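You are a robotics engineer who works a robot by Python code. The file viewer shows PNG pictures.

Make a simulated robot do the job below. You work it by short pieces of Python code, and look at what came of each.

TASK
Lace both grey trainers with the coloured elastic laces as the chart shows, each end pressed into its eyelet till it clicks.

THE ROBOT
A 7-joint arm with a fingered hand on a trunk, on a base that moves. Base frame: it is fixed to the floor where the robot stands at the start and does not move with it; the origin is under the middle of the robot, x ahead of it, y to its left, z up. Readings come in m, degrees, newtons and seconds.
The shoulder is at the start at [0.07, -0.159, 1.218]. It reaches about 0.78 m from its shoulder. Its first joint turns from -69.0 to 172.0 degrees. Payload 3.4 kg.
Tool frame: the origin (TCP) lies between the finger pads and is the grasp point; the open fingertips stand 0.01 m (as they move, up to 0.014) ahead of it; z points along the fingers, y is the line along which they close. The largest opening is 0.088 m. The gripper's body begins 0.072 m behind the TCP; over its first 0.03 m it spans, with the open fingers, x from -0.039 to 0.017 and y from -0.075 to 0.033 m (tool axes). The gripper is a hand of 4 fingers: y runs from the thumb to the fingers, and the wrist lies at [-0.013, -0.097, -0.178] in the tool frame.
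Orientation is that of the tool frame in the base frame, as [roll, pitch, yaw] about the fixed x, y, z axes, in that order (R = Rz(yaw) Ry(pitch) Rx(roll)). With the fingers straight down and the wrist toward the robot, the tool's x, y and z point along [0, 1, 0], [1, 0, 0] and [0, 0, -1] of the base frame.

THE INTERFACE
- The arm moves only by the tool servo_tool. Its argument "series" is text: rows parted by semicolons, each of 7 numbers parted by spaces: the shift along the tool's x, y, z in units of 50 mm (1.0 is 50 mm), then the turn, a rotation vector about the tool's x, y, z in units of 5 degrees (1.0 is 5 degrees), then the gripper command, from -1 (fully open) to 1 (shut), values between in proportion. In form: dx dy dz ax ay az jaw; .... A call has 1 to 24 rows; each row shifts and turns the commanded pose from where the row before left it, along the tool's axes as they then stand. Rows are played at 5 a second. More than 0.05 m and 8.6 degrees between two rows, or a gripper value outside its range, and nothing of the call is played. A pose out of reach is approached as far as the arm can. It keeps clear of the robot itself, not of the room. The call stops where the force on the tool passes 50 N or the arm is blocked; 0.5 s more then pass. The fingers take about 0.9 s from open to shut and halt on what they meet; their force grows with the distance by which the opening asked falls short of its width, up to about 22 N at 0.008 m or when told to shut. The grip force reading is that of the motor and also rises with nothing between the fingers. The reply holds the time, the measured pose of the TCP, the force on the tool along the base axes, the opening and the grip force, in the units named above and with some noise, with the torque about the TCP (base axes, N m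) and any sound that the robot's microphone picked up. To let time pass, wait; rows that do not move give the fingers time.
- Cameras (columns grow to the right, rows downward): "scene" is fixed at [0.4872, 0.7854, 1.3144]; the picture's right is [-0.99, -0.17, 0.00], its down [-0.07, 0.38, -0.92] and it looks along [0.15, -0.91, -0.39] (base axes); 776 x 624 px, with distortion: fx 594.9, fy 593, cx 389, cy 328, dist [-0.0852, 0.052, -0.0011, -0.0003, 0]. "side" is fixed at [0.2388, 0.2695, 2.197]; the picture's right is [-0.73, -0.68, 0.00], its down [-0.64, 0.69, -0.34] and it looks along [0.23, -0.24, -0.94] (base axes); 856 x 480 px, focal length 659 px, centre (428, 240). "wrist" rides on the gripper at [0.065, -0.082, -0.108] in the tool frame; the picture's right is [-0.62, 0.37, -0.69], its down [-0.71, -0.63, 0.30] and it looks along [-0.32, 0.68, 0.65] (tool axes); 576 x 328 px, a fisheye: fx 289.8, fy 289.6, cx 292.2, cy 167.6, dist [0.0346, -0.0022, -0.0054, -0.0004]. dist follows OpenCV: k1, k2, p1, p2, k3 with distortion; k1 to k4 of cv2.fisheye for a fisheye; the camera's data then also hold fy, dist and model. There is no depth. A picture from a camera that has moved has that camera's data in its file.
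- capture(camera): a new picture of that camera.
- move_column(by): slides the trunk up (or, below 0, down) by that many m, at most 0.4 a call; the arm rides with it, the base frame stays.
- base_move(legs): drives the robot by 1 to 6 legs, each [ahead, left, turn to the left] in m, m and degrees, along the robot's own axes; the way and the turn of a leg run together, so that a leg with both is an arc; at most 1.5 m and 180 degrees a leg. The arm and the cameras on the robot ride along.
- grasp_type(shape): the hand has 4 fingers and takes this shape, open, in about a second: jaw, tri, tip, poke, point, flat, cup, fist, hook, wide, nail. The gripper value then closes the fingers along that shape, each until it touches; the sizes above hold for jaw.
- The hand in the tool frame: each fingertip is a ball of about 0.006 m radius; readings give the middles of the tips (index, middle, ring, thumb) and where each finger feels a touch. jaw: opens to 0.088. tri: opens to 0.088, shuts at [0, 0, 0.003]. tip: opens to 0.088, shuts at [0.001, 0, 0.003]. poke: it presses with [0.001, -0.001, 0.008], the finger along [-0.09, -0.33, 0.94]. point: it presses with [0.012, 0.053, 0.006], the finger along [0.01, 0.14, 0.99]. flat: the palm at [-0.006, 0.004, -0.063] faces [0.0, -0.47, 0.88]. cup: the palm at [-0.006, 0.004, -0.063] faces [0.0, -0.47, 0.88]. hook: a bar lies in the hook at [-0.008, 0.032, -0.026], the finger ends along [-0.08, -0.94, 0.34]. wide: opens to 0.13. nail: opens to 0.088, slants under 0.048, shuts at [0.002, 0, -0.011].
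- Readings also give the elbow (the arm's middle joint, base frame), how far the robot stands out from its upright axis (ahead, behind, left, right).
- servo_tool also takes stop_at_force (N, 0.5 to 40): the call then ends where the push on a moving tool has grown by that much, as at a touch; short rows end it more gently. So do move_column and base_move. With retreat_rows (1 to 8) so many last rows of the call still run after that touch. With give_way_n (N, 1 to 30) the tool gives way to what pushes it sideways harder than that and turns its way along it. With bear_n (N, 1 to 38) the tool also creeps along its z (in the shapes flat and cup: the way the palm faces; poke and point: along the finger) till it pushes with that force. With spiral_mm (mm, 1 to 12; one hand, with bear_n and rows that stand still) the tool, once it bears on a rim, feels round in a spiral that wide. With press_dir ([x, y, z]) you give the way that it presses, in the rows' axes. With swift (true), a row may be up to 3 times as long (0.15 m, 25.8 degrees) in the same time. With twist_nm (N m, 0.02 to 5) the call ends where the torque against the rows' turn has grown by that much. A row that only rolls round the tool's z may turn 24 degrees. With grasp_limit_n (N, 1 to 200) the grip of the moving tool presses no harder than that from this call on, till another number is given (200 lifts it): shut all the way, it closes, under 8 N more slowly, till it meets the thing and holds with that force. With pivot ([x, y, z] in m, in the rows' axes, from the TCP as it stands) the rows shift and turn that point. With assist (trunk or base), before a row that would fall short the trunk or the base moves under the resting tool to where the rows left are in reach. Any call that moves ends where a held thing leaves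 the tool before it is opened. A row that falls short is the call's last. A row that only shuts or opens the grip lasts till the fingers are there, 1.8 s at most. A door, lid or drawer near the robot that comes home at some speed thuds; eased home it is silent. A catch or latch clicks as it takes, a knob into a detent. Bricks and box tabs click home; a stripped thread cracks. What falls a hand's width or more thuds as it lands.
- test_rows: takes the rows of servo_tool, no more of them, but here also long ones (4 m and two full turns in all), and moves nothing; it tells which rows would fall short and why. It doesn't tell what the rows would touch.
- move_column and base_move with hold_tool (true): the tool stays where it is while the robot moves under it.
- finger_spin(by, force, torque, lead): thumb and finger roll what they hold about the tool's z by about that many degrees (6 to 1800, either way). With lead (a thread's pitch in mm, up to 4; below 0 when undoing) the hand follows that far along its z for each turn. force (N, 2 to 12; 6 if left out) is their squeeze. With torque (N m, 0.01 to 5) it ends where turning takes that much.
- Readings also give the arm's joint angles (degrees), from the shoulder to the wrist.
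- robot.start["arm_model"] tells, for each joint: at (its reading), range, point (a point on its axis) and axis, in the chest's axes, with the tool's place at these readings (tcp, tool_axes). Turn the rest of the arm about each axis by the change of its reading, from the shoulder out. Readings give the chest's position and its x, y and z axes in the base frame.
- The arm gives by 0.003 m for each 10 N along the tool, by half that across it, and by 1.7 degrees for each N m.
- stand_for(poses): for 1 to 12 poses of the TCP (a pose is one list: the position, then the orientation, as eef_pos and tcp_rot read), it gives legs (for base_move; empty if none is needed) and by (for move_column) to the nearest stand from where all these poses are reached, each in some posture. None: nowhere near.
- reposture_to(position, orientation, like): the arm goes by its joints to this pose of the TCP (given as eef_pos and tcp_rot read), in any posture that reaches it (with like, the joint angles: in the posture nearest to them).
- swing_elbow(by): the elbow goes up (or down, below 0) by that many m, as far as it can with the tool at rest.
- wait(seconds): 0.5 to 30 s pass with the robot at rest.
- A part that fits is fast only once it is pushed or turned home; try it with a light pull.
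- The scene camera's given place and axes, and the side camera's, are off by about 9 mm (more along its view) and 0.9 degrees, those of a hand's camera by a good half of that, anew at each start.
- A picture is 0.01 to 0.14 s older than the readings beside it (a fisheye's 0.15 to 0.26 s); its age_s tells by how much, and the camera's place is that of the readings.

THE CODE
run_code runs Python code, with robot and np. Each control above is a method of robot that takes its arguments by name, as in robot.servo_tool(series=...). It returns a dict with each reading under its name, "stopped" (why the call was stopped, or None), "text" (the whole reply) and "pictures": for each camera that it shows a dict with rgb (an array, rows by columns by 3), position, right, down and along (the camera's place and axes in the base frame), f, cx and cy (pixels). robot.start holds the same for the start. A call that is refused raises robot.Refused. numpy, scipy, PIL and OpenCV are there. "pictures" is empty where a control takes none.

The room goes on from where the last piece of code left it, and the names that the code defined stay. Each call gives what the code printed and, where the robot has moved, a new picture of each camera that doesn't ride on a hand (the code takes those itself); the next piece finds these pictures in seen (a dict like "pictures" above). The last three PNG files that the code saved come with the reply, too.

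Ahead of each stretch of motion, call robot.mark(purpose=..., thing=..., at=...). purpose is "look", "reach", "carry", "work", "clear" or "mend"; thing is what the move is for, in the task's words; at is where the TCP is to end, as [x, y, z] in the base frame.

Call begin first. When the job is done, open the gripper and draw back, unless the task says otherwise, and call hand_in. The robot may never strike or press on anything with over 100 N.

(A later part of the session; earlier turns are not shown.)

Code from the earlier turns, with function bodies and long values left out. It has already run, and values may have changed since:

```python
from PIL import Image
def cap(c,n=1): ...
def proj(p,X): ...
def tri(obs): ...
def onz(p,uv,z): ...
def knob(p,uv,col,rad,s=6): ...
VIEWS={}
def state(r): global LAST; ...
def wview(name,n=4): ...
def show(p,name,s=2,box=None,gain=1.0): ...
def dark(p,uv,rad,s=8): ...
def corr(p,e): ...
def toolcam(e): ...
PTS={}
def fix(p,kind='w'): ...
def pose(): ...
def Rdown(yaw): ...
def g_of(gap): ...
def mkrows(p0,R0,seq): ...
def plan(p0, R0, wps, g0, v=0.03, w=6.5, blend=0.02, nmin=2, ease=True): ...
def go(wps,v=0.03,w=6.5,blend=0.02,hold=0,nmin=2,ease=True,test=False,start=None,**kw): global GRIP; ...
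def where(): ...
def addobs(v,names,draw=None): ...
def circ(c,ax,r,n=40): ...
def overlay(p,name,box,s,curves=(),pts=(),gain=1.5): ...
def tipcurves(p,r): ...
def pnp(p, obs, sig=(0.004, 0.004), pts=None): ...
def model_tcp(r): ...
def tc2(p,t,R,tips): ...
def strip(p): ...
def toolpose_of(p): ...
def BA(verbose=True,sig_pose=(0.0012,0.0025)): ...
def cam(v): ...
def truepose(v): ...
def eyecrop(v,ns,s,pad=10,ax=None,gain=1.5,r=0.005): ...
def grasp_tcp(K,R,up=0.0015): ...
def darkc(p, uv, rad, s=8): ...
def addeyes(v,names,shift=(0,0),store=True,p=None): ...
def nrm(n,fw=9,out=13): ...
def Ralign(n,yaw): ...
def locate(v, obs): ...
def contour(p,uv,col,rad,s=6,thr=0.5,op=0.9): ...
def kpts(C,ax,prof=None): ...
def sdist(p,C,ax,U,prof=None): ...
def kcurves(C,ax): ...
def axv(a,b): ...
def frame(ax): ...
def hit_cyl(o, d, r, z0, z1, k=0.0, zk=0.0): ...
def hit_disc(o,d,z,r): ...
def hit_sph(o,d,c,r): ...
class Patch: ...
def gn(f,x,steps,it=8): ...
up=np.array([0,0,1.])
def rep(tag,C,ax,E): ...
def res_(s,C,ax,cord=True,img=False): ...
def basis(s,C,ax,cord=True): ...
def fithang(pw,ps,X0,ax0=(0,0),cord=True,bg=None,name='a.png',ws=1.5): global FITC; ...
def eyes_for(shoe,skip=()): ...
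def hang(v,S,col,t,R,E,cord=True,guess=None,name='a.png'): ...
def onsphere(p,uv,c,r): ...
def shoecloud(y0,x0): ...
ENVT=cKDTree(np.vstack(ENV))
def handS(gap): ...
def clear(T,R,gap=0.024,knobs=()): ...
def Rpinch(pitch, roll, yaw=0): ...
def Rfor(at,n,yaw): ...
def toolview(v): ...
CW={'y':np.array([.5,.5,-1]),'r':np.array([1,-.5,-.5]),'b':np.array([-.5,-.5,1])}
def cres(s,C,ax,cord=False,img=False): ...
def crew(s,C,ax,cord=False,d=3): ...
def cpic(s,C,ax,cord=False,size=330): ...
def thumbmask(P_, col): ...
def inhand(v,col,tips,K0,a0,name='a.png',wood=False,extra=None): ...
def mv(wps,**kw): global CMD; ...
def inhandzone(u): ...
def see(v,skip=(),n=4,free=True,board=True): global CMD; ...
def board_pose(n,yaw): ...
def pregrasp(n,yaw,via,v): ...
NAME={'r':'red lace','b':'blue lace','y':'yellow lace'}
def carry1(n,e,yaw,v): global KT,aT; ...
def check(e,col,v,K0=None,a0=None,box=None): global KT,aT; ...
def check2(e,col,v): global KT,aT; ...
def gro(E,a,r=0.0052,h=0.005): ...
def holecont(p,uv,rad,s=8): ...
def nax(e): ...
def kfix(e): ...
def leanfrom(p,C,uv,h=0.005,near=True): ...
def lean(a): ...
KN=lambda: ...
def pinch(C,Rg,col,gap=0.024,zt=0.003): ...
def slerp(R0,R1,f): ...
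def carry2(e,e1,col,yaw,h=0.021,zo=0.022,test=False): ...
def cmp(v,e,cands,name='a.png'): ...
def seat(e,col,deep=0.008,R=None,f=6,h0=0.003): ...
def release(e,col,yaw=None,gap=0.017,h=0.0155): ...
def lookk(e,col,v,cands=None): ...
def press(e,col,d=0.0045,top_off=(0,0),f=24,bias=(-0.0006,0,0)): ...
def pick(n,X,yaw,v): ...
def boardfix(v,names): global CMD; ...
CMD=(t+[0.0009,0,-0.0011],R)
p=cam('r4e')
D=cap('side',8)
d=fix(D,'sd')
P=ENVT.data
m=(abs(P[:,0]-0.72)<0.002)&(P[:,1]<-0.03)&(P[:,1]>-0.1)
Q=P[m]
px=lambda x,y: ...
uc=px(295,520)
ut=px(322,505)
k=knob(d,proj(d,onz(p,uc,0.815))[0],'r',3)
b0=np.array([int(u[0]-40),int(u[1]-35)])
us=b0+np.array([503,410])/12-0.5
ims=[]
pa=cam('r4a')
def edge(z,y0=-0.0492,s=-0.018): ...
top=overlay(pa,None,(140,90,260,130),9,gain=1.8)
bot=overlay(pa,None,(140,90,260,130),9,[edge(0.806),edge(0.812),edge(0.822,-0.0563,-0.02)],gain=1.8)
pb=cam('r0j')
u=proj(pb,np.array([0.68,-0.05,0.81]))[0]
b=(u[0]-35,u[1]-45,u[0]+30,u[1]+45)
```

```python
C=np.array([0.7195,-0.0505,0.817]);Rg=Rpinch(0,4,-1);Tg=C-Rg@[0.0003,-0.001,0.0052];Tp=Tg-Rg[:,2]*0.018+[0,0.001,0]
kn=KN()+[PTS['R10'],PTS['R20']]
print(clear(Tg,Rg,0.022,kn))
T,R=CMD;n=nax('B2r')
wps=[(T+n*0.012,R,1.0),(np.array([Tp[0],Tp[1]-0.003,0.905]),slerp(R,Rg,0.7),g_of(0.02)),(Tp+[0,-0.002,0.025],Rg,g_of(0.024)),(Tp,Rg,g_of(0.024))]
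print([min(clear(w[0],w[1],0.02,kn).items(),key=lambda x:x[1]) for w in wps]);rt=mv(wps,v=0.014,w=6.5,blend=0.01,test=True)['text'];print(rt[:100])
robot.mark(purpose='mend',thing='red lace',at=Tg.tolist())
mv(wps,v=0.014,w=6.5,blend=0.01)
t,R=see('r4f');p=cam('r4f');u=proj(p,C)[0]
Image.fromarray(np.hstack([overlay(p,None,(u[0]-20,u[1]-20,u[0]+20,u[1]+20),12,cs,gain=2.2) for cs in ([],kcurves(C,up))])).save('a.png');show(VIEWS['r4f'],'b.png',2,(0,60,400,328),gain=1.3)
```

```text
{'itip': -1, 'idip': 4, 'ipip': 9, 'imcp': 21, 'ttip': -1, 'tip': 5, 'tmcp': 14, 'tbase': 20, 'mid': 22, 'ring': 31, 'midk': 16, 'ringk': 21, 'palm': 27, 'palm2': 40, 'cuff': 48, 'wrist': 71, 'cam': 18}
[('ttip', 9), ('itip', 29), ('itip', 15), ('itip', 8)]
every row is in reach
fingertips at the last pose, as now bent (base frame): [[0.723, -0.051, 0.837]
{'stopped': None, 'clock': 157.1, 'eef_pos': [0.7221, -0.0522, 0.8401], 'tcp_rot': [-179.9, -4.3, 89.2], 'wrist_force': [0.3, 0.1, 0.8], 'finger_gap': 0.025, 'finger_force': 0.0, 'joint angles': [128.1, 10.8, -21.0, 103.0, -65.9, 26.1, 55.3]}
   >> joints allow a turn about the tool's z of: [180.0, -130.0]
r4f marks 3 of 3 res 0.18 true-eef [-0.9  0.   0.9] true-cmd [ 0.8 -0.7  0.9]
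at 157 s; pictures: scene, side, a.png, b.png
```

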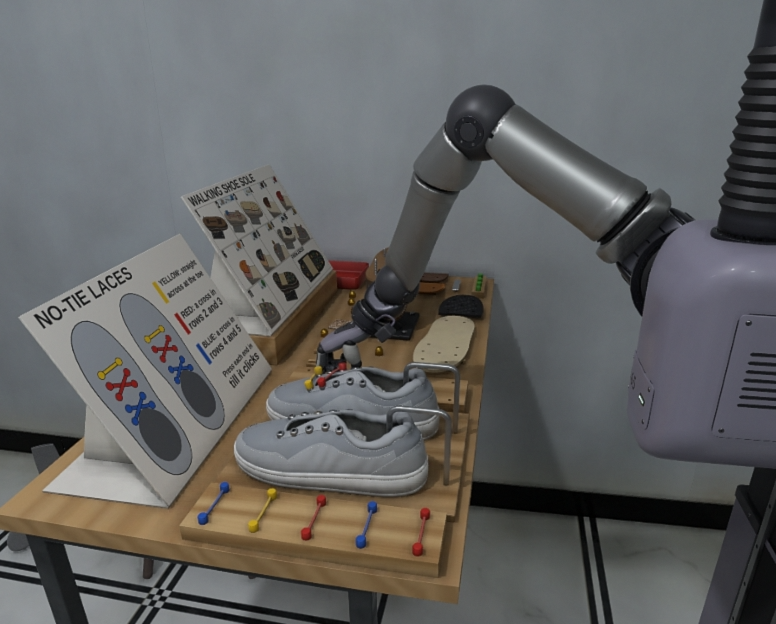

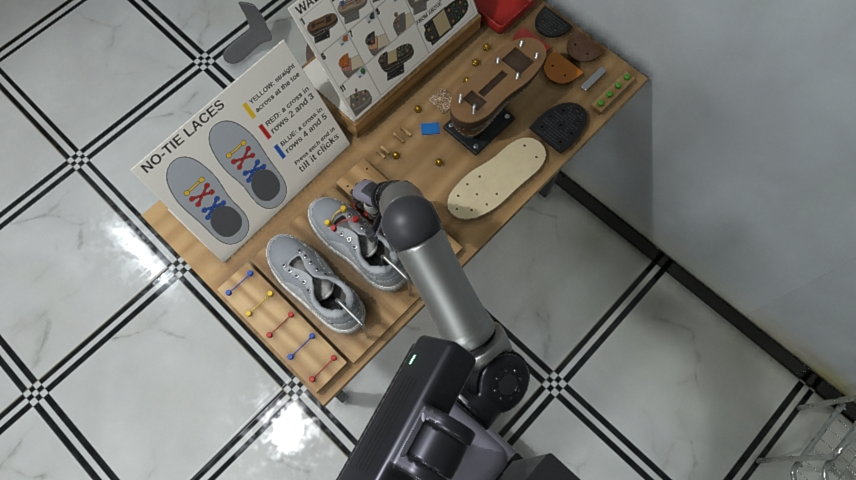

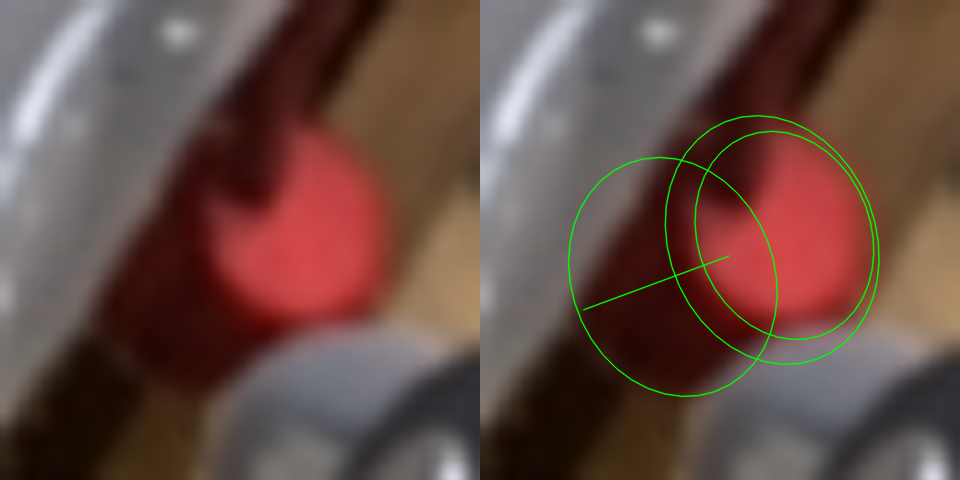

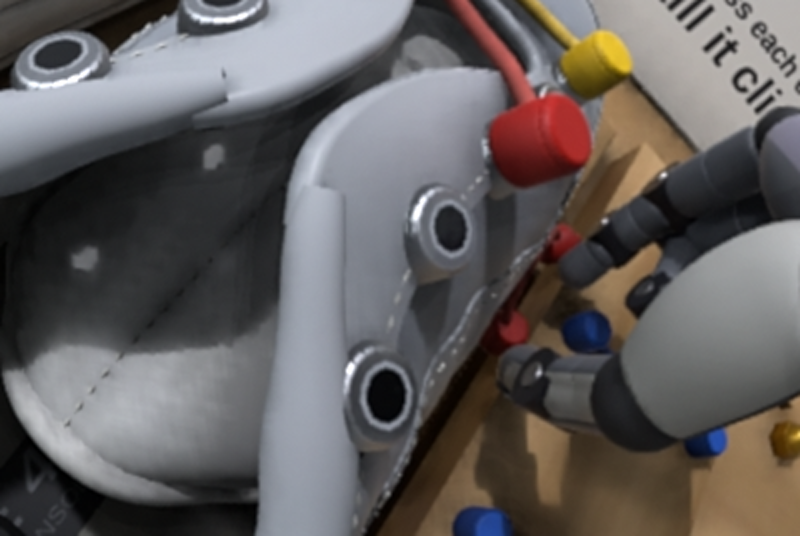

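```python
C=np.array([0.7198,-0.0499,0.817]);Tg=C-Rg@[0.0003,-0.001,0.0052]
r=mv([(Tg+[0,0.001,0.009],Rg,g_of(0.023)),(Tg,Rg,g_of(0.022))],v=0.005,blend=0.003,stop_at_force=3)
print(r['fingertips'])
t,R=see('r4g',free=False);pt=toolview('r4g');print(t,'knob in tool',R.T@(C-t))
Image.fromarray(np.hstack([overlay(pt,None,(240,185,305,240),8,cs,gain=2) for cs in ([],kcurves(np.array([0.0003,-0.001,0.0052]),Rg.T@up))])).save('a.png')
```

```text
{'stopped': None, 'clock': 158.4, 'eef_pos': [0.7211, -0.0501, 0.8217], 'tcp_rot': [179.6, -4.1, 89.2], 'wrist_force': [-0.2, 0.1, -0.4], 'finger_gap': 0.0213, 'finger_force': 0.2, 'joint angles': [124.6, 9.7, -21.1, 102.5, -59.7, 28.3, 50.7]}
   >> touch: [[0.0021, 0.0187, 0.01], -, -, -] | joints allow a turn about the tool's z of: [180.0, -130.0]
[[-0.0001, 0.0173, 0.0041], [-0.0068, -0.0033, -0.0395], [-0.0207, -0.0059, -0.0459], [0.0001, -0.018, 0.0036]]
r4g marks 0 of 1 res None true-eef [ 0.3  0.4 -0.1] true-cmd [ 0.6  0.8 -0.5]
[ 0.7214 -0.0497  0.8216] knob in tool [-0.0005 -0.0016  0.0046]
at 158 s; pictures: scene, side, a.png
```

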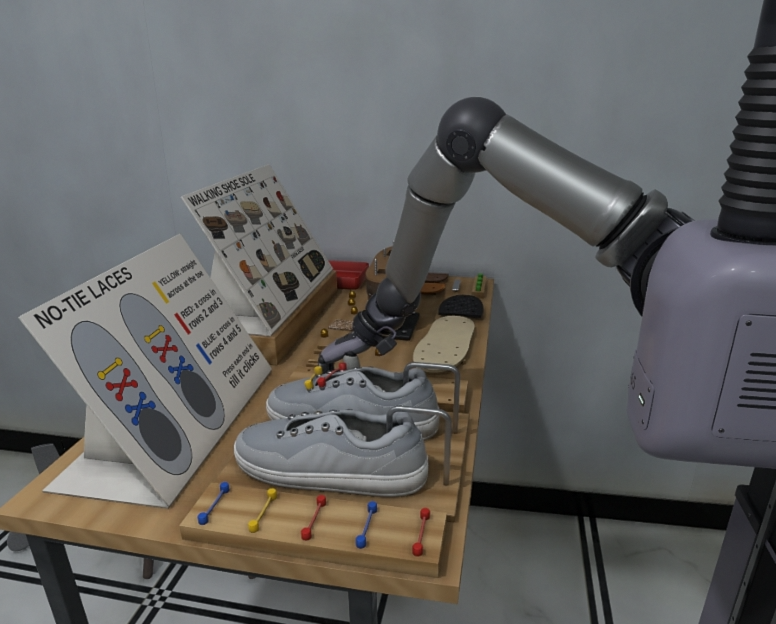

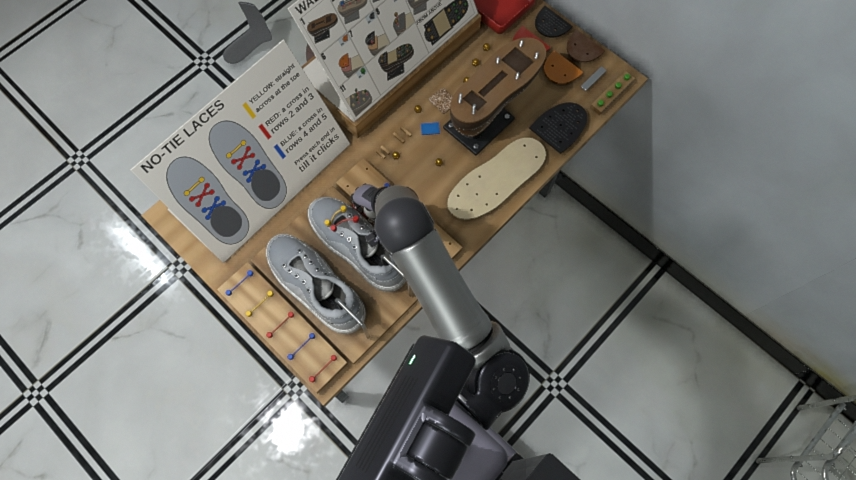

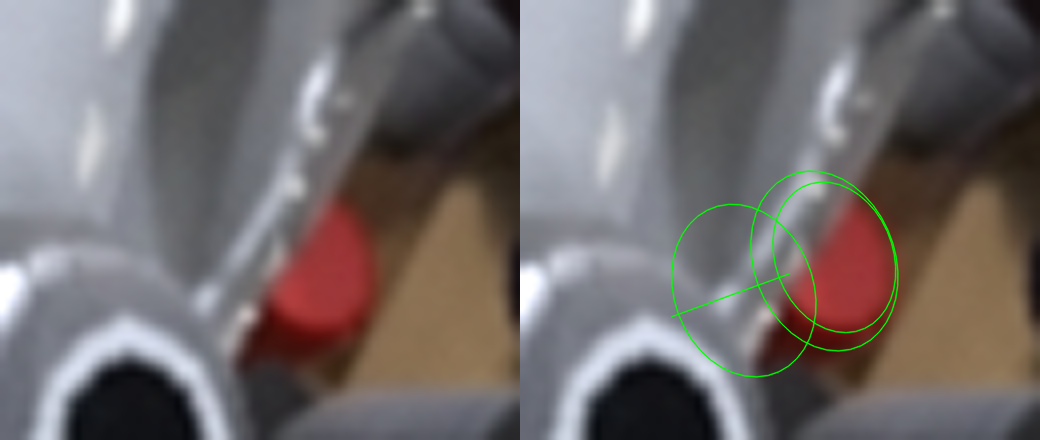

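```python
r=mv([(CMD[0]+[0,0,0.0003],Rg,1.0)],nmin=1,grasp_limit_n=6);print(r['fingertips'])
wview('r4h');pt=toolview('r4h')
Image.fromarray(np.hstack([overlay(pt,None,(240,185,305,240),8,cs,gain=2) for cs in ([],kcurves(np.array([0.0003,-0.001,0.0052]),Rg.T@up))])).save('a.png')
```

```text
{'stopped': None, 'clock': 159.8, 'eef_pos': [0.7206, -0.0506, 0.8218], 'tcp_rot': [179.6, -4.1, 89.2], 'wrist_force': [0.4, -0.8, 1.5], 'finger_gap': 0.005, 'finger_force': 5.8, 'joint angles': [124.6, 9.8, -21.1, 102.5, -59.8, 28.4, 50.7]}
   >> touch: [[0.0008, 0.0056, 0.0051], -, -, [0.0, -0.0065, 0.0026]] | joints allow a turn about the tool's z of: [180.0, -130.0]
[[0.0011, 0.0085, 0.0039], [-0.0073, -0.0028, -0.0434], [-0.0211, -0.0064, -0.0504], [-0.0004, -0.0107, 0.0032]]
at 160 s; pictures: scene, side, a.png
```

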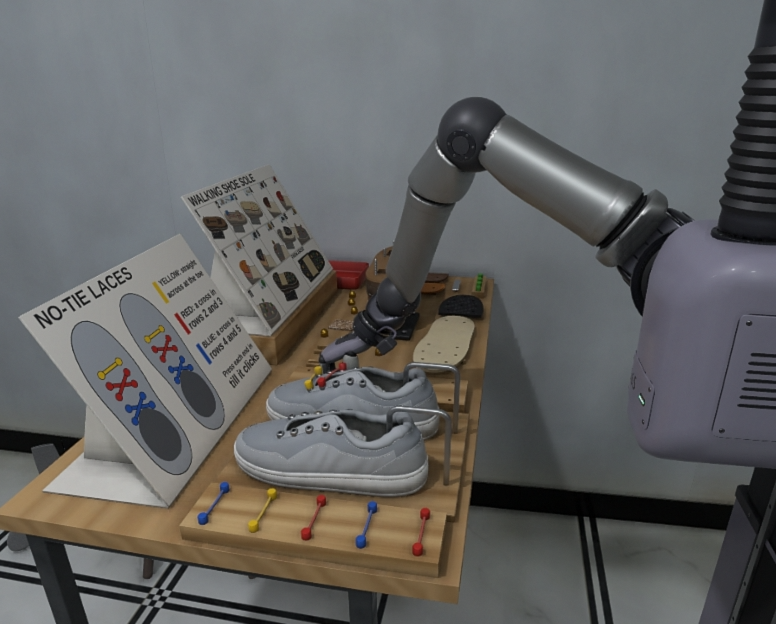

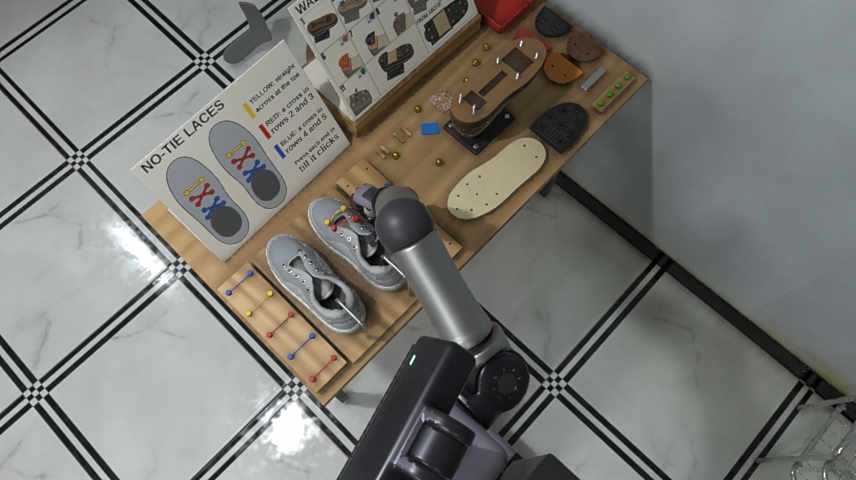

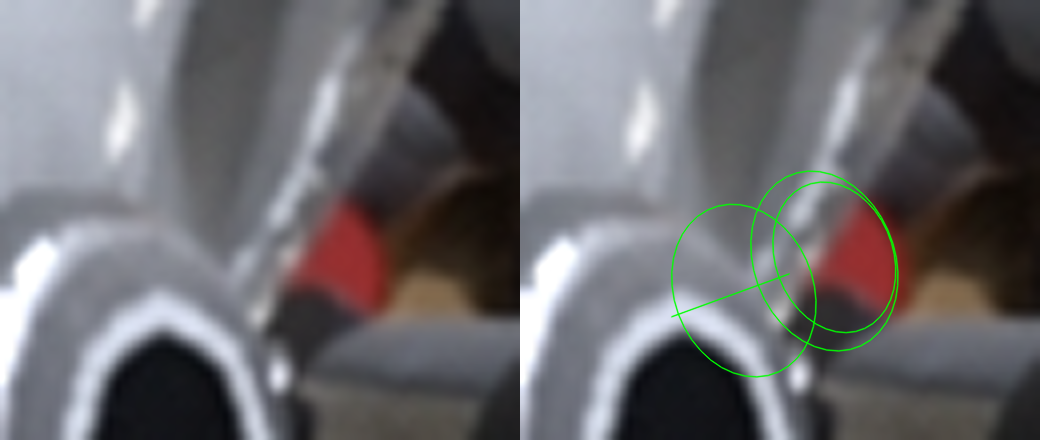

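```python
KT=np.array([0.0,-0.001,0.0048]);aT=np.array([0.03,0,-1.0]);e='B2r';E=PTS[e];n=nax(e);T,R=CMD;R2=Rfor(aT,n,138);Tf=E+n*0.021-R2@KT
wps=[(T+[0,0.0003,0.014],R,None),(T+[0.003,-0.003,0.045],R,None),(np.array([0.725,-0.055,0.905]),slerp(R,R2,0.5),None),(Tf+[0,-0.016,0.007],R2,None),(Tf,R2,None)]
print(mv(wps,v=0.012,w=6,blend=0.008,test=True)['text'][:60])
robot.mark(purpose='carry',thing='red lace',at=Tf.tolist())
r=mv(wps,v=0.012,w=6,blend=0.008,hold=1);print(r['fingertips'])
t,R=check('B2r','r','r4i')
```

```text
every row is in reach
fingertips at the last pose, as now be
{'stopped': None, 'clock': 163.9, 'eef_pos': [0.7222, -0.0132, 0.9127], 'tcp_rot': [175.2, -11.4, 138.4], 'wrist_force': [0.3, -0.1, 0.1], 'finger_gap': 0.0045, 'finger_force': 3.3, 'joint angles': [129.1, 15.8, -22.4, 83.9, -117.9, 61.4, 69.4]}
   >> touch: [[-0.0001, 0.0053, 0.0038], -, -, [-0.0007, -0.0072, 0.0034]] | joints allow a turn about the tool's z of: [80.0, -80.0]
[[0.0011, 0.0085, 0.0039], [-0.0071, -0.0026, -0.0459], [-0.0215, -0.0053, -0.0521], [0.0001, -0.0118, 0.0027]]
r4i marks 11 of 11 res 0.32 true-eef [-0.1 -0.4  0.4] true-cmd [-0.8  0.5 -0.6]
in hand: centre [-1.2 -0.9  5. ] axis [ 0.15  0.07 -0.99] tip [-3.3 -1.9 18.8] cost 87.5
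centre rel eyelet [ 1.8 -3.9 19.6] tip [ 1.4 -3.4  5.6] lean [ 2. -2.]
at 164 s; pictures: scene, side, a.png, b.png
```

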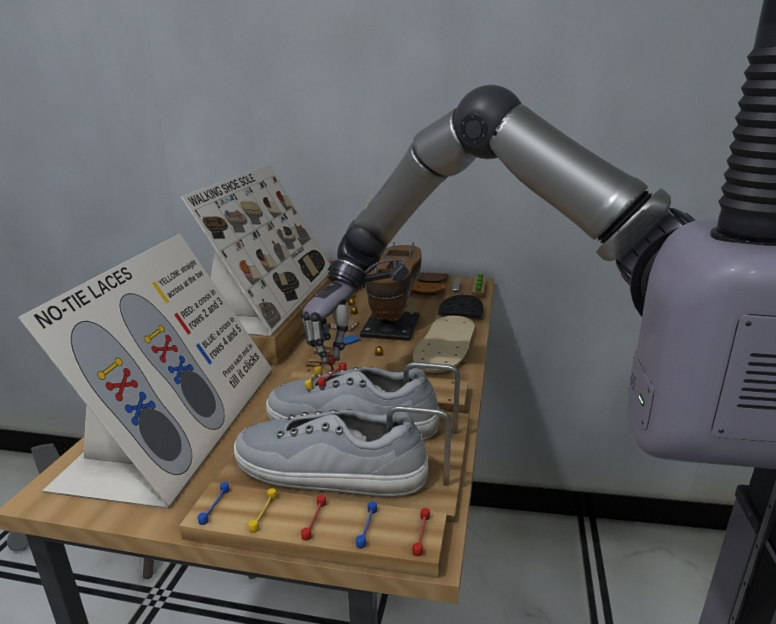

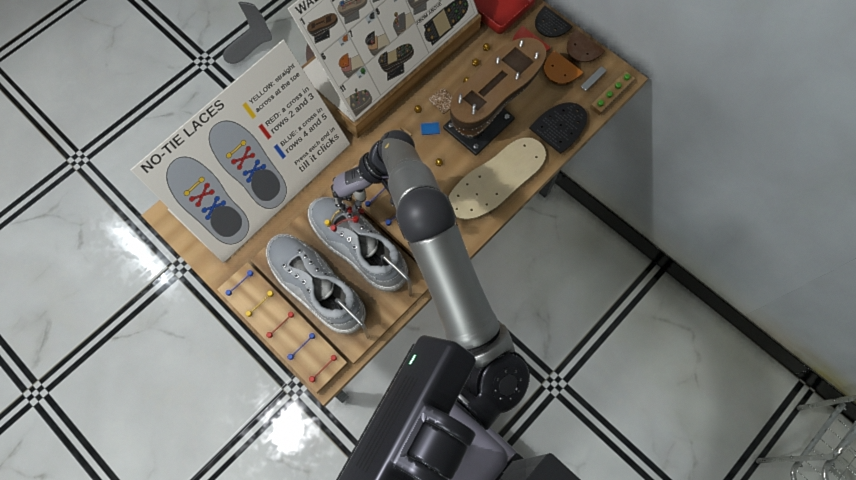

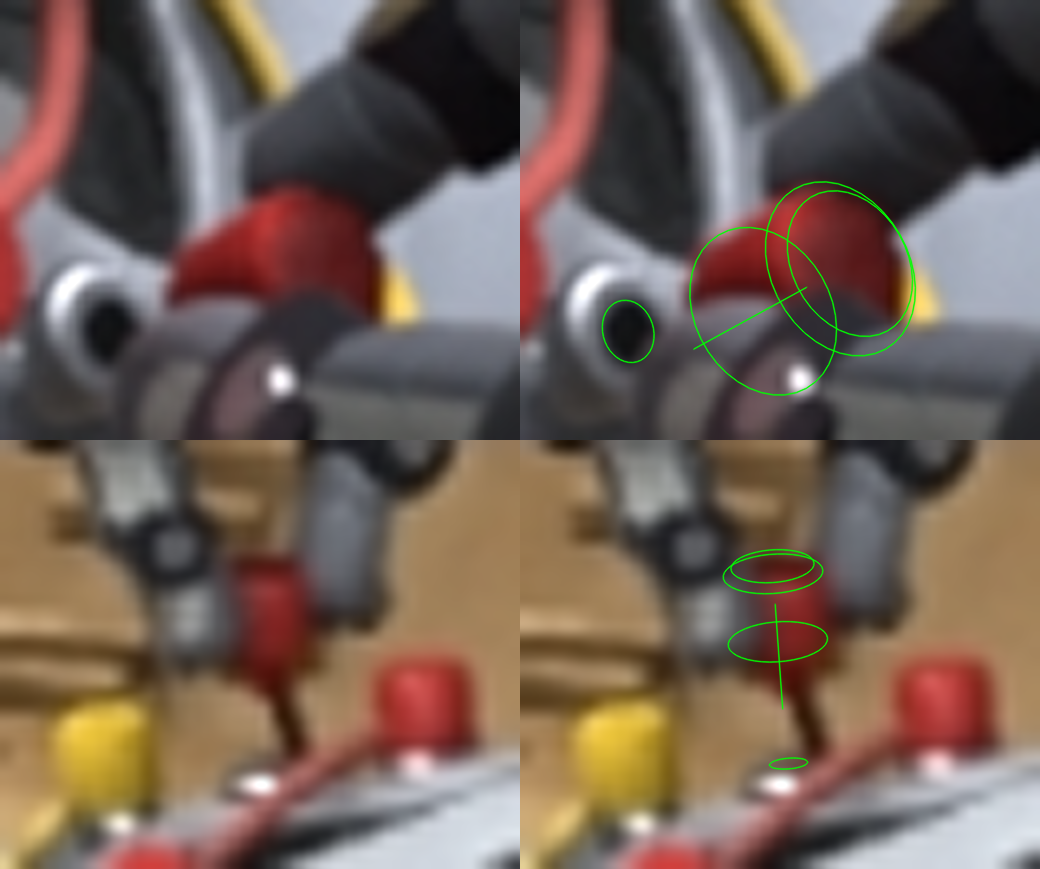

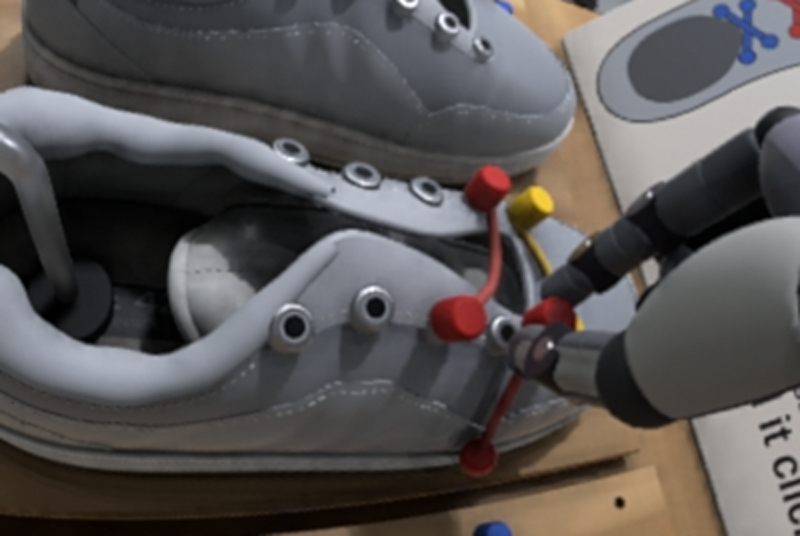

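```python
rr=robot.capture(camera='wrist');print([k for k in rr.keys()]);print(LAST.get('touch'),type(LAST.get('touch')))
print(CW)
P_=Patch(toolview('r4i'),proj(toolview('r4i'),KT)[0],21,S=3,sig=0.95); print([k for k in vars(P_)],[k for k in vars(Patch) if not k.startswith('__')])
```

```text
['stopped', 'text', 'taken', 'pictures']
[[-0.0001, 0.0053, 0.0038], None, None, [-0.0007, -0.0072, 0.0034]] <class 'list'>
{'y': array([ 0.5,  0.5, -1. ]), 'r': array([ 1. , -0.5, -0.5]), 'b': array([-0.5, -0.5,  1. ])}
['x0', 'y0', 'n', 'S', 'sig', 'd', 'o', 'I', 'xx', 'yy', 'bg', 'w'] ['down', 'basis', 'res', 'reweight', 'pic']
at 164 s; pictures: none, as the robot has not moved
```

```python
def chroma(I,col):
    R_,G_,B_=I[...,0],I[...,1],I[...,2]
    if col=='r': return R_-0.5*(G_+B_)-1.5*np.maximum(G_-B_,0)*(1+0*R_)+0.0
    if col=='b': return B_-0.5*(R_+G_)+0.6*np.maximum(R_-B_,0)
    return np.minimum(R_,G_*1.25)-B_-1.0*np.maximum(R_-1.3*G_,0)*0
def inhand(v,col,tips,K0,a0,name='a.png',wood=False,extra=None,touch=None):
    pt=toolview(v);P_=Patch(pt,proj(pt,K0)[0],21,S=3,sig=0.95);P_.c=np.maximum(chroma(P_.I,col),-8);P_.mask=thumbmask(P_,col)
    ti,tt=np.array(tips[0]),np.array(tips[3]);mid=(ti+tt)/2;pa=(ti-tt)/np.linalg.norm(ti-tt);sd=0.0012
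    touch=LAST.get('touch') if touch is None else touch
    if touch and touch[0] and touch[3] and abs(touch[0][1]-touch[3][1]-0.012)<0.0025:
        cm=(np.array(touch[0])+touch[3])/2;mid=cm+(cm-mid)*np.array([0.6,0,0]);sd=0.0009
    A=lambda x:-axv(-x[3],-x[4])
    x=np.r_[K0,a0[0]/-a0[2],a0[1]/-a0[2]];sc=np.percentile(P_.c,97)/100
    def f(x):
        a=A(x);side=np.cross(pa,a)
        pri=[(x[:3]-mid)@pa/0.0005,(x[:3]-mid)@side/sd,(a@pa)/0.06]
        return np.r_[cres(P_,x[:3],a)/sc/14,pri,extra(x[:3],a) if extra else []]
    for it in range(3):
        crew(P_,x[:3],A(x),d=5 if it==0 else 3);x=gn(f,x,[0.0002]*3+[0.03]*2,7)
    K,a=x[:3],A(x);print('in hand: centre',(K*1000).round(1),'axis',a.round(2),'tip',((K-a*0.014)*1000).round(1),'cost',round(float((f(x)**2).sum()),1),'mid',(mid*1000).round(1))
    if name: Image.fromarray(cpic(P_,K,a)).save(name)
    return K,a
KT,aT=inhand('r4i','r',LAST['fingertips'],KT,aT,name='b.png')
cmp('r4i','B2r',[(KT*1000,aT),((-0.6,-1.2,4.3),(0.12,0.0,-1)),((-0.6,-0.8,5),(0.18,-0.04,-1))])
```

```text
in hand: centre [-1.2 -1.   4.9] axis [ 0.15  0.07 -0.99] tip [-3.3 -1.9 18.7] cost 61.2 mid [-1.  -0.9  3.6]
[-1.201  -0.9871  4.9333] [ 0.15  0.07 -0.99] tip rel [ 1.4 -3.4  5.6] lean [ 2. -2.]
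(-0.6, -1.2, 4.3) [ 0.12  0.   -0.99] tip rel [ 1.2 -2.3  6.4] lean [ 0. -6.]
(-0.6, -0.8, 5) [ 0.18 -0.04 -0.98] tip rel [ 2.4 -2.   5.8] lean [-4. -6.]
at 164 s; pictures: b.png, a.png
```

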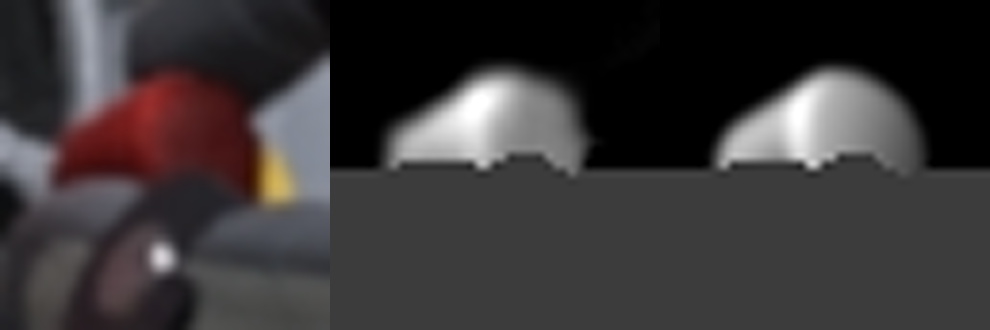

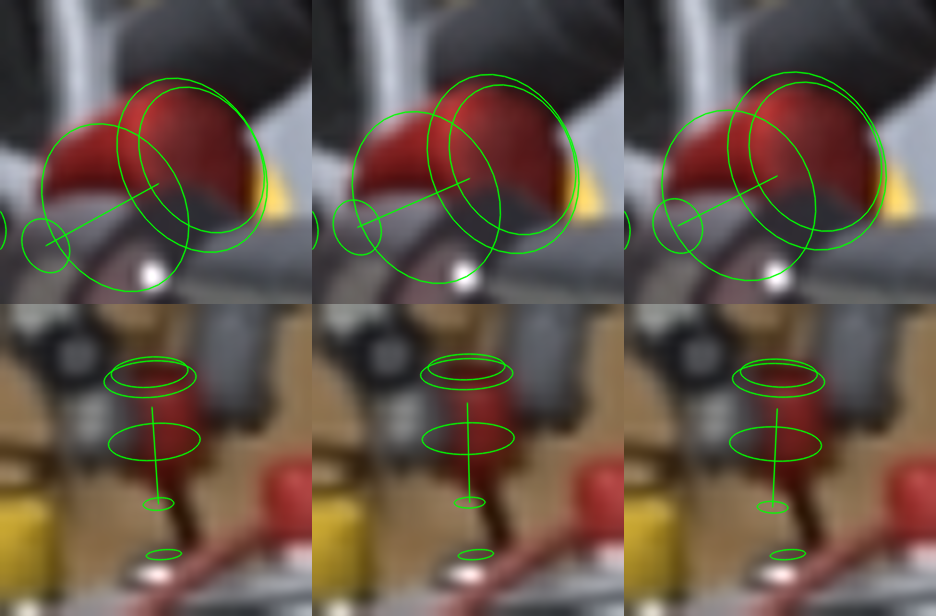

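```python
def hover(e,col,yaw,h=0.0028):
    E=PTS[e];n=nax(e);R=CMD[1] if yaw is None else Rfor(aT,n,yaw);T=E+n*h-R@(KT-aT*0.014)
    robot.mark(purpose='work',thing=NAME[col],at=(T-n*0.008).tolist())
    return mv([(T,R,None)],v=0.003,w=4)
KT=np.array([-0.0009,-0.0011,0.0047]);aT=np.array([0.14,0.04,-0.989])
hover('B2r','r',138)
K0,a0=KT.copy(),aT.copy()
t,R=check('B2r','r','r4j');print('old estimate tip',((t+R@(K0-a0*0.014)-PTS['B2r'])*1000).round(1))
```

```text
{'stopped': None, 'clock': 164.9, 'eef_pos': [0.722, -0.0115, 0.9084], 'tcp_rot': [173.0, -18.0, 139.6], 'wrist_force': [0.9, 0.2, -0.5], 'finger_gap': 0.0045, 'finger_force': 2.9, 'joint angles': [124.5, 18.4, -21.6, 77.2, -119.0, 68.7, 74.3]}
   >> touch: [[-0.0004, 0.0048, 0.0039], -, -, [-0.0013, -0.0063, 0.0026]] | joints allow a turn about the tool's z of: [80.0, -60.0]
r4j marks 7 of 9 res 0.55 true-eef [ 0.6 -1.5  0.3] true-cmd [ 0.4  0.1 -1. ]
in hand: centre [-1.3 -0.6  5.3] axis [ 0.13  0.07 -0.99] tip [-3.1 -1.6 19.1] cost 47.9 mid [-1.7 -0.8  3.2]
centre rel eyelet [ 2.1 -2.5 14.9] tip [ 0.6 -0.4  1.1] lean [ 6. -9.]
old estimate tip [ 0.5 -0.4  1.7]
at 166 s; pictures: scene, side, a.png, b.png
```

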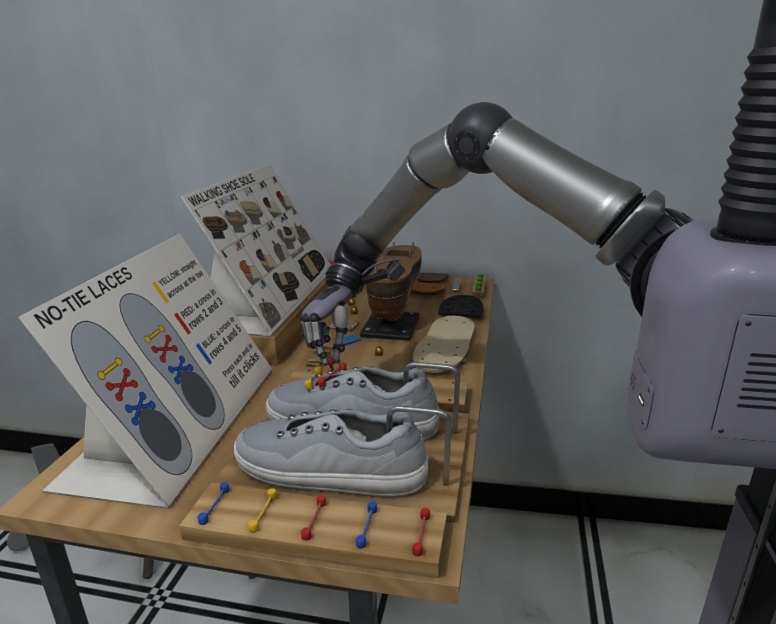

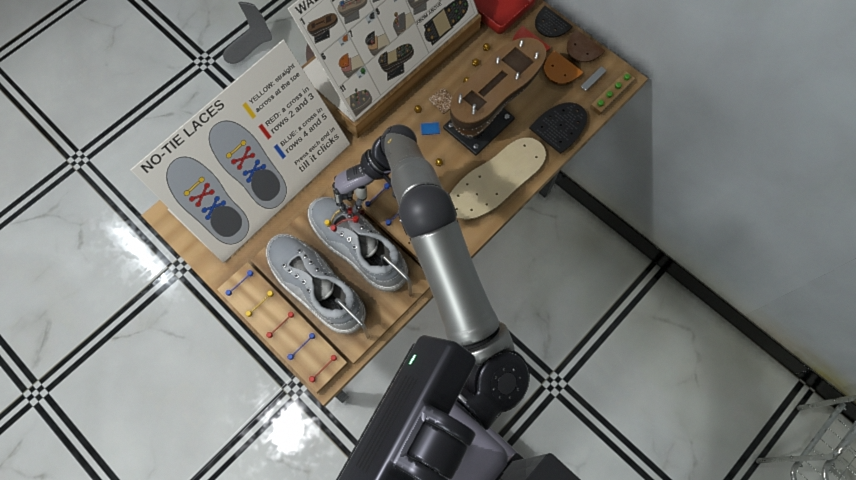

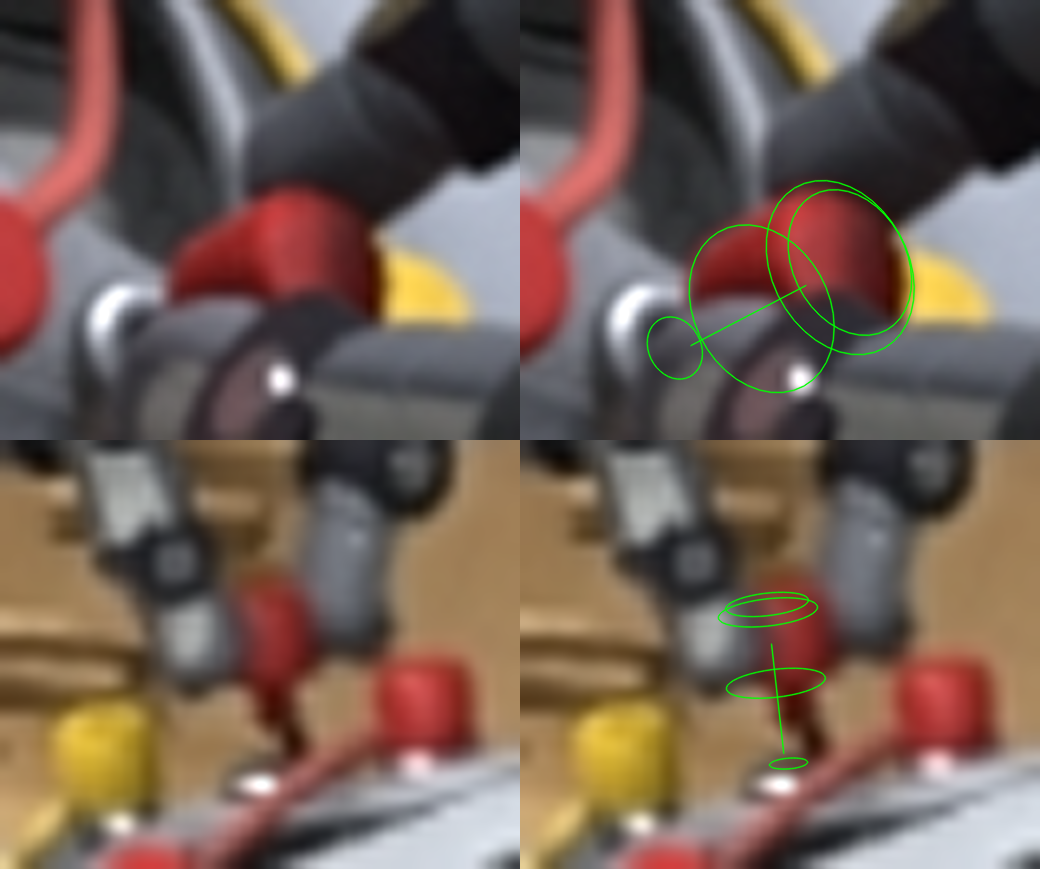

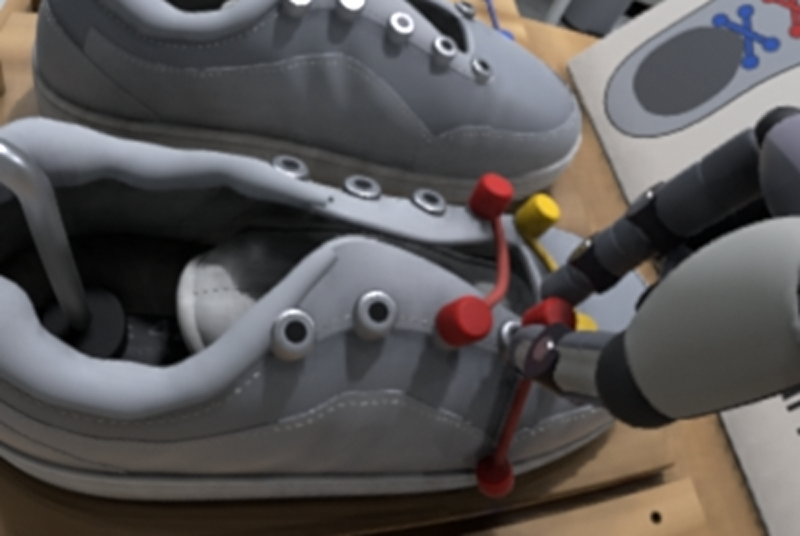

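```python
def slide(e,col,d=0.0105,off=(0,0,0),f=3.5):
    n=nax(e);T,R=CMD;o=np.array(off)/1000
    robot.mark(purpose='work',thing=NAME[col],at=(T+o-n*d).tolist())
    r=mv([(T+o-n*0.0015,R,None),(T+o-n*d,R,None)],v=0.0025,blend=0,ease=False,stop_at_force=f)
    print('went',((np.array(r['eef_pos'])-LASTP)*1000).round(1),r['fingertips']);return r
LASTP=np.array(LAST['eef_pos']);slide('B2r','r',d=0.0095,off=(0.5,0,0))
t,R=check2('B2r','r','r4k')
```

```text
{'stopped': "stopped in row 4: the force on the tool changed by as much as was asked; the commanded pose now lies on the row's line, as far along as the tool got", 'clock': 167.2, 'eef_pos': [0.7227, -0.012, 0.9031], 'tcp_rot': [172.9, -18.0, 139.7], 'wrist_force': [-0.1, 0.7, 0.5], 'finger_gap': 0.0038, 'finger_force': 4.3, 'joint angles': [123.6, 18.5, -21.3, 77.1, -118.5, 68.2, 73.7]}
   >> touch: [[0.0, 0.0059, 0.0041], -, -, [-0.0005, -0.0052, 0.004]] | joints allow a turn about the tool's z of: [90.0, -60.0] | stopped in row 4: the force on the tool changed by as much as was asked; the commanded pose now lies on the row's line, as far along as the tool got
went [ 0.7 -0.5 -5.3] [[0.0011, 0.0085, 0.0039], [-0.0071, -0.0026, -0.0459], [-0.0215, -0.0053, -0.0521], [0.0013, -0.011, 0.0019]]
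r4k marks 6 of 8 res 0.46 true-eef [-0.   0.6 -0.5] true-cmd [-0.   0.6 -0.5]
in hand: centre [-1.2  0.4  5.5] axis [ 0.12  0.13 -0.98] tip [-2.9 -1.4 19.3] cost 52.0 mid [-1.1  0.4  4. ]
centre rel eyelet [ 2.8 -0.1  8.7] along 8.8 tip [ 0.7  1.5 -5.1] lean [ 9. -7.]
at 167 s; pictures: scene, side, a.png, b.png
```

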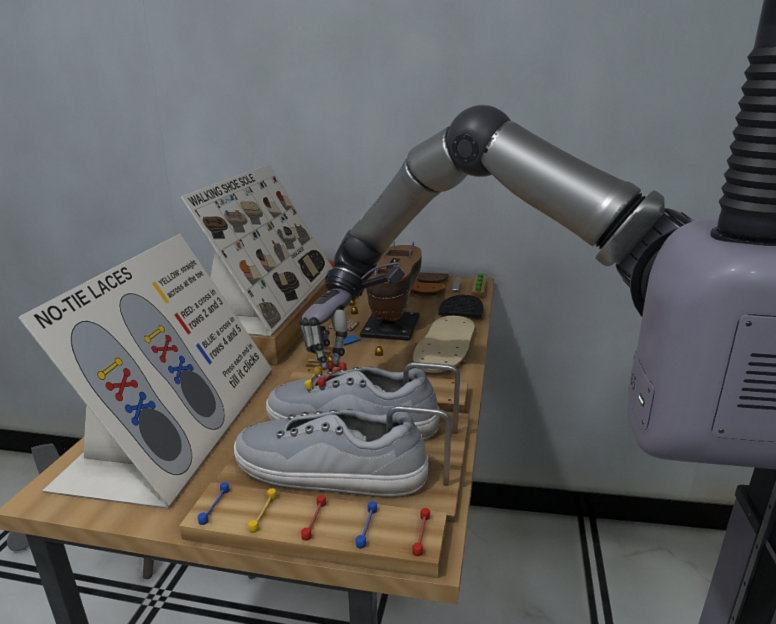

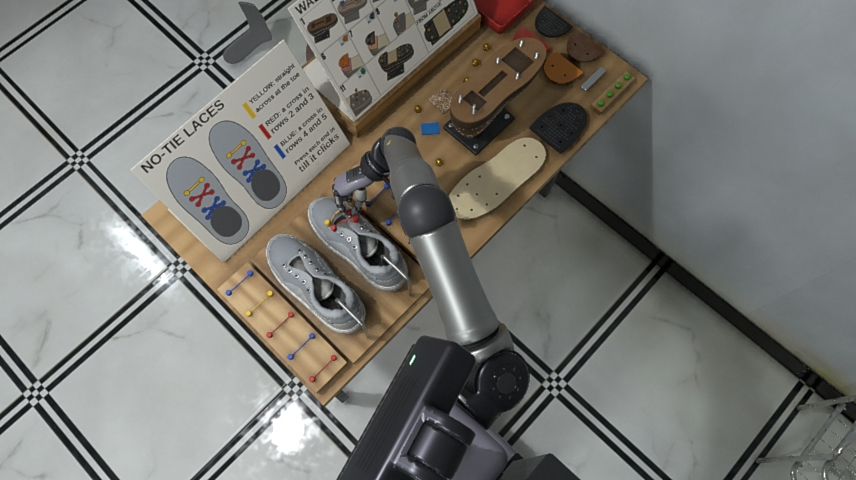

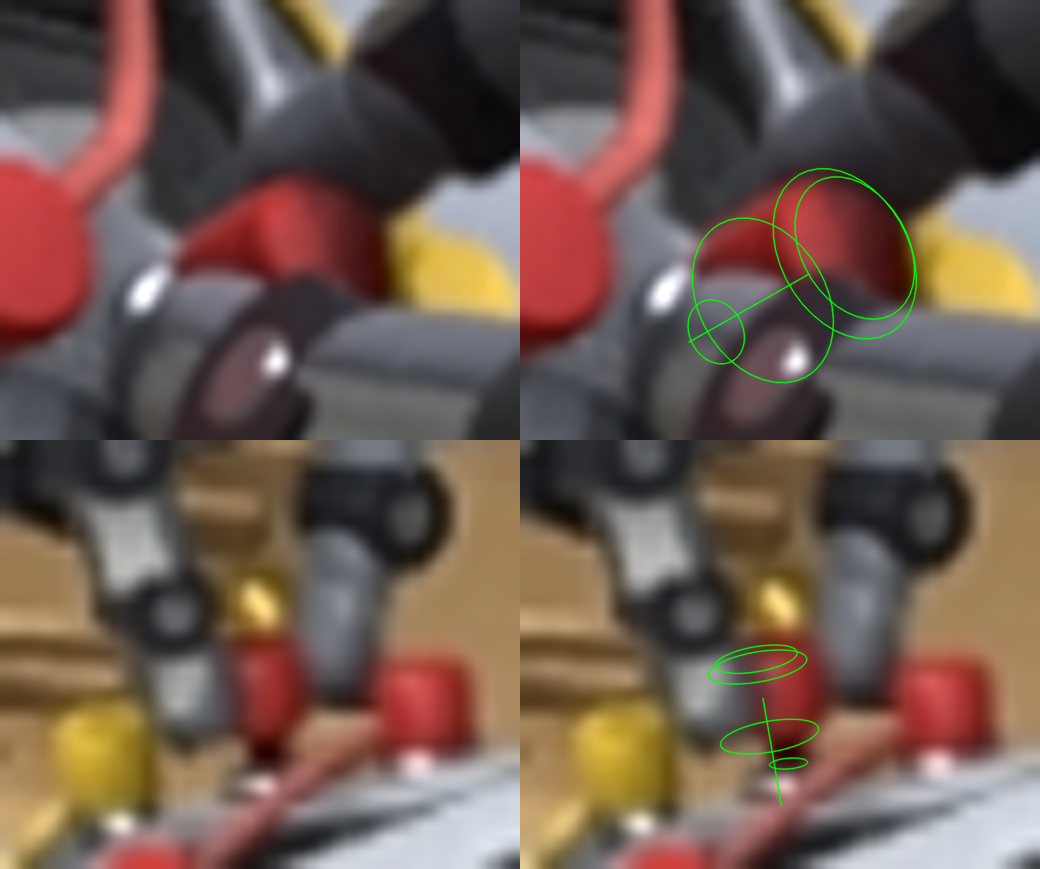

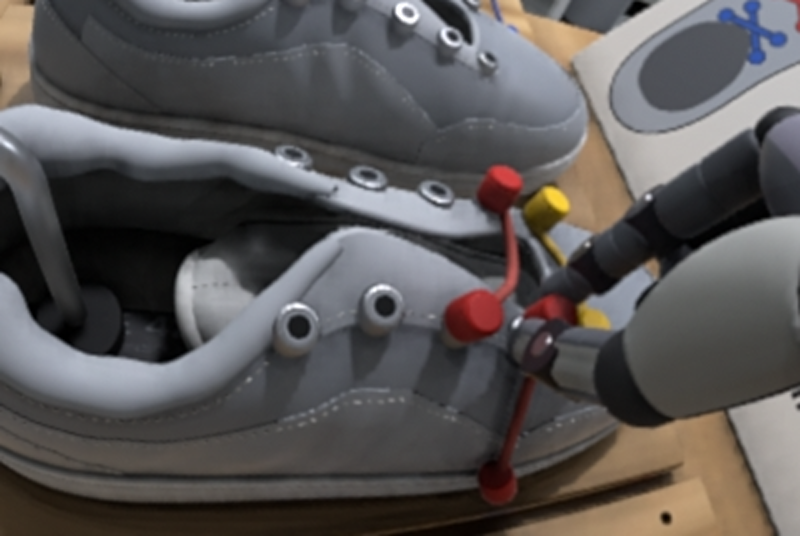

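```python
release('B2r','r',138)
lookk('B2r','r','r4l')
```

```text
{'stopped': None, 'clock': 168.8, 'eef_pos': [0.7234, -0.0135, 0.9025], 'tcp_rot': [172.9, -18.0, 139.7], 'wrist_force': [-0.6, 0.6, 1.1], 'finger_gap': 0.0178, 'finger_force': 0.1, 'joint angles': [123.6, 18.6, -21.3, 77.0, -118.5, 68.3, 73.7]}
   >> joints allow a turn about the tool's z of: [90.0, -60.0]
{'stopped': None, 'clock': 170.2, 'eef_pos': [0.7221, -0.0149, 0.9172], 'tcp_rot': [175.7, -10.2, 138.3], 'wrist_force': [0.3, 0.5, 0.0], 'finger_gap': 0.0116, 'finger_force': 0.0, 'joint angles': [130.1, 14.7, -23.4, 85.1, -117.2, 60.9, 68.5]}
   >> joints allow a turn about the tool's z of: [80.0, -80.0]
{'stopped': None, 'clock': 171.4, 'eef_pos': [0.722, -0.0148, 0.9172], 'tcp_rot': [175.6, -10.3, 138.4], 'wrist_force': [-0.7, -0.2, -0.5], 'finger_gap': 0.0, 'finger_force': 5.5, 'joint angles': [130.1, 14.7, -23.4, 85.1, -117.2, 60.9, 68.5]}
   >> mean force: [0.04, 0.05, 0.04] | joints allow a turn about the tool's z of: [80.0, -80.0]
[[0.0025, 0.003, 0.003], [-0.0073, -0.0031, -0.0419], [-0.0211, -0.0053, -0.0491], [-0.0001, -0.0051, 0.0024]]
r4l marks 12 of 12 res 0.47 true-eef [-0.6 -0.  -0.6] true-cmd [-1.3  0.1 -0.7]
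at 171 s; pictures: scene, side, b.png, a.png
```

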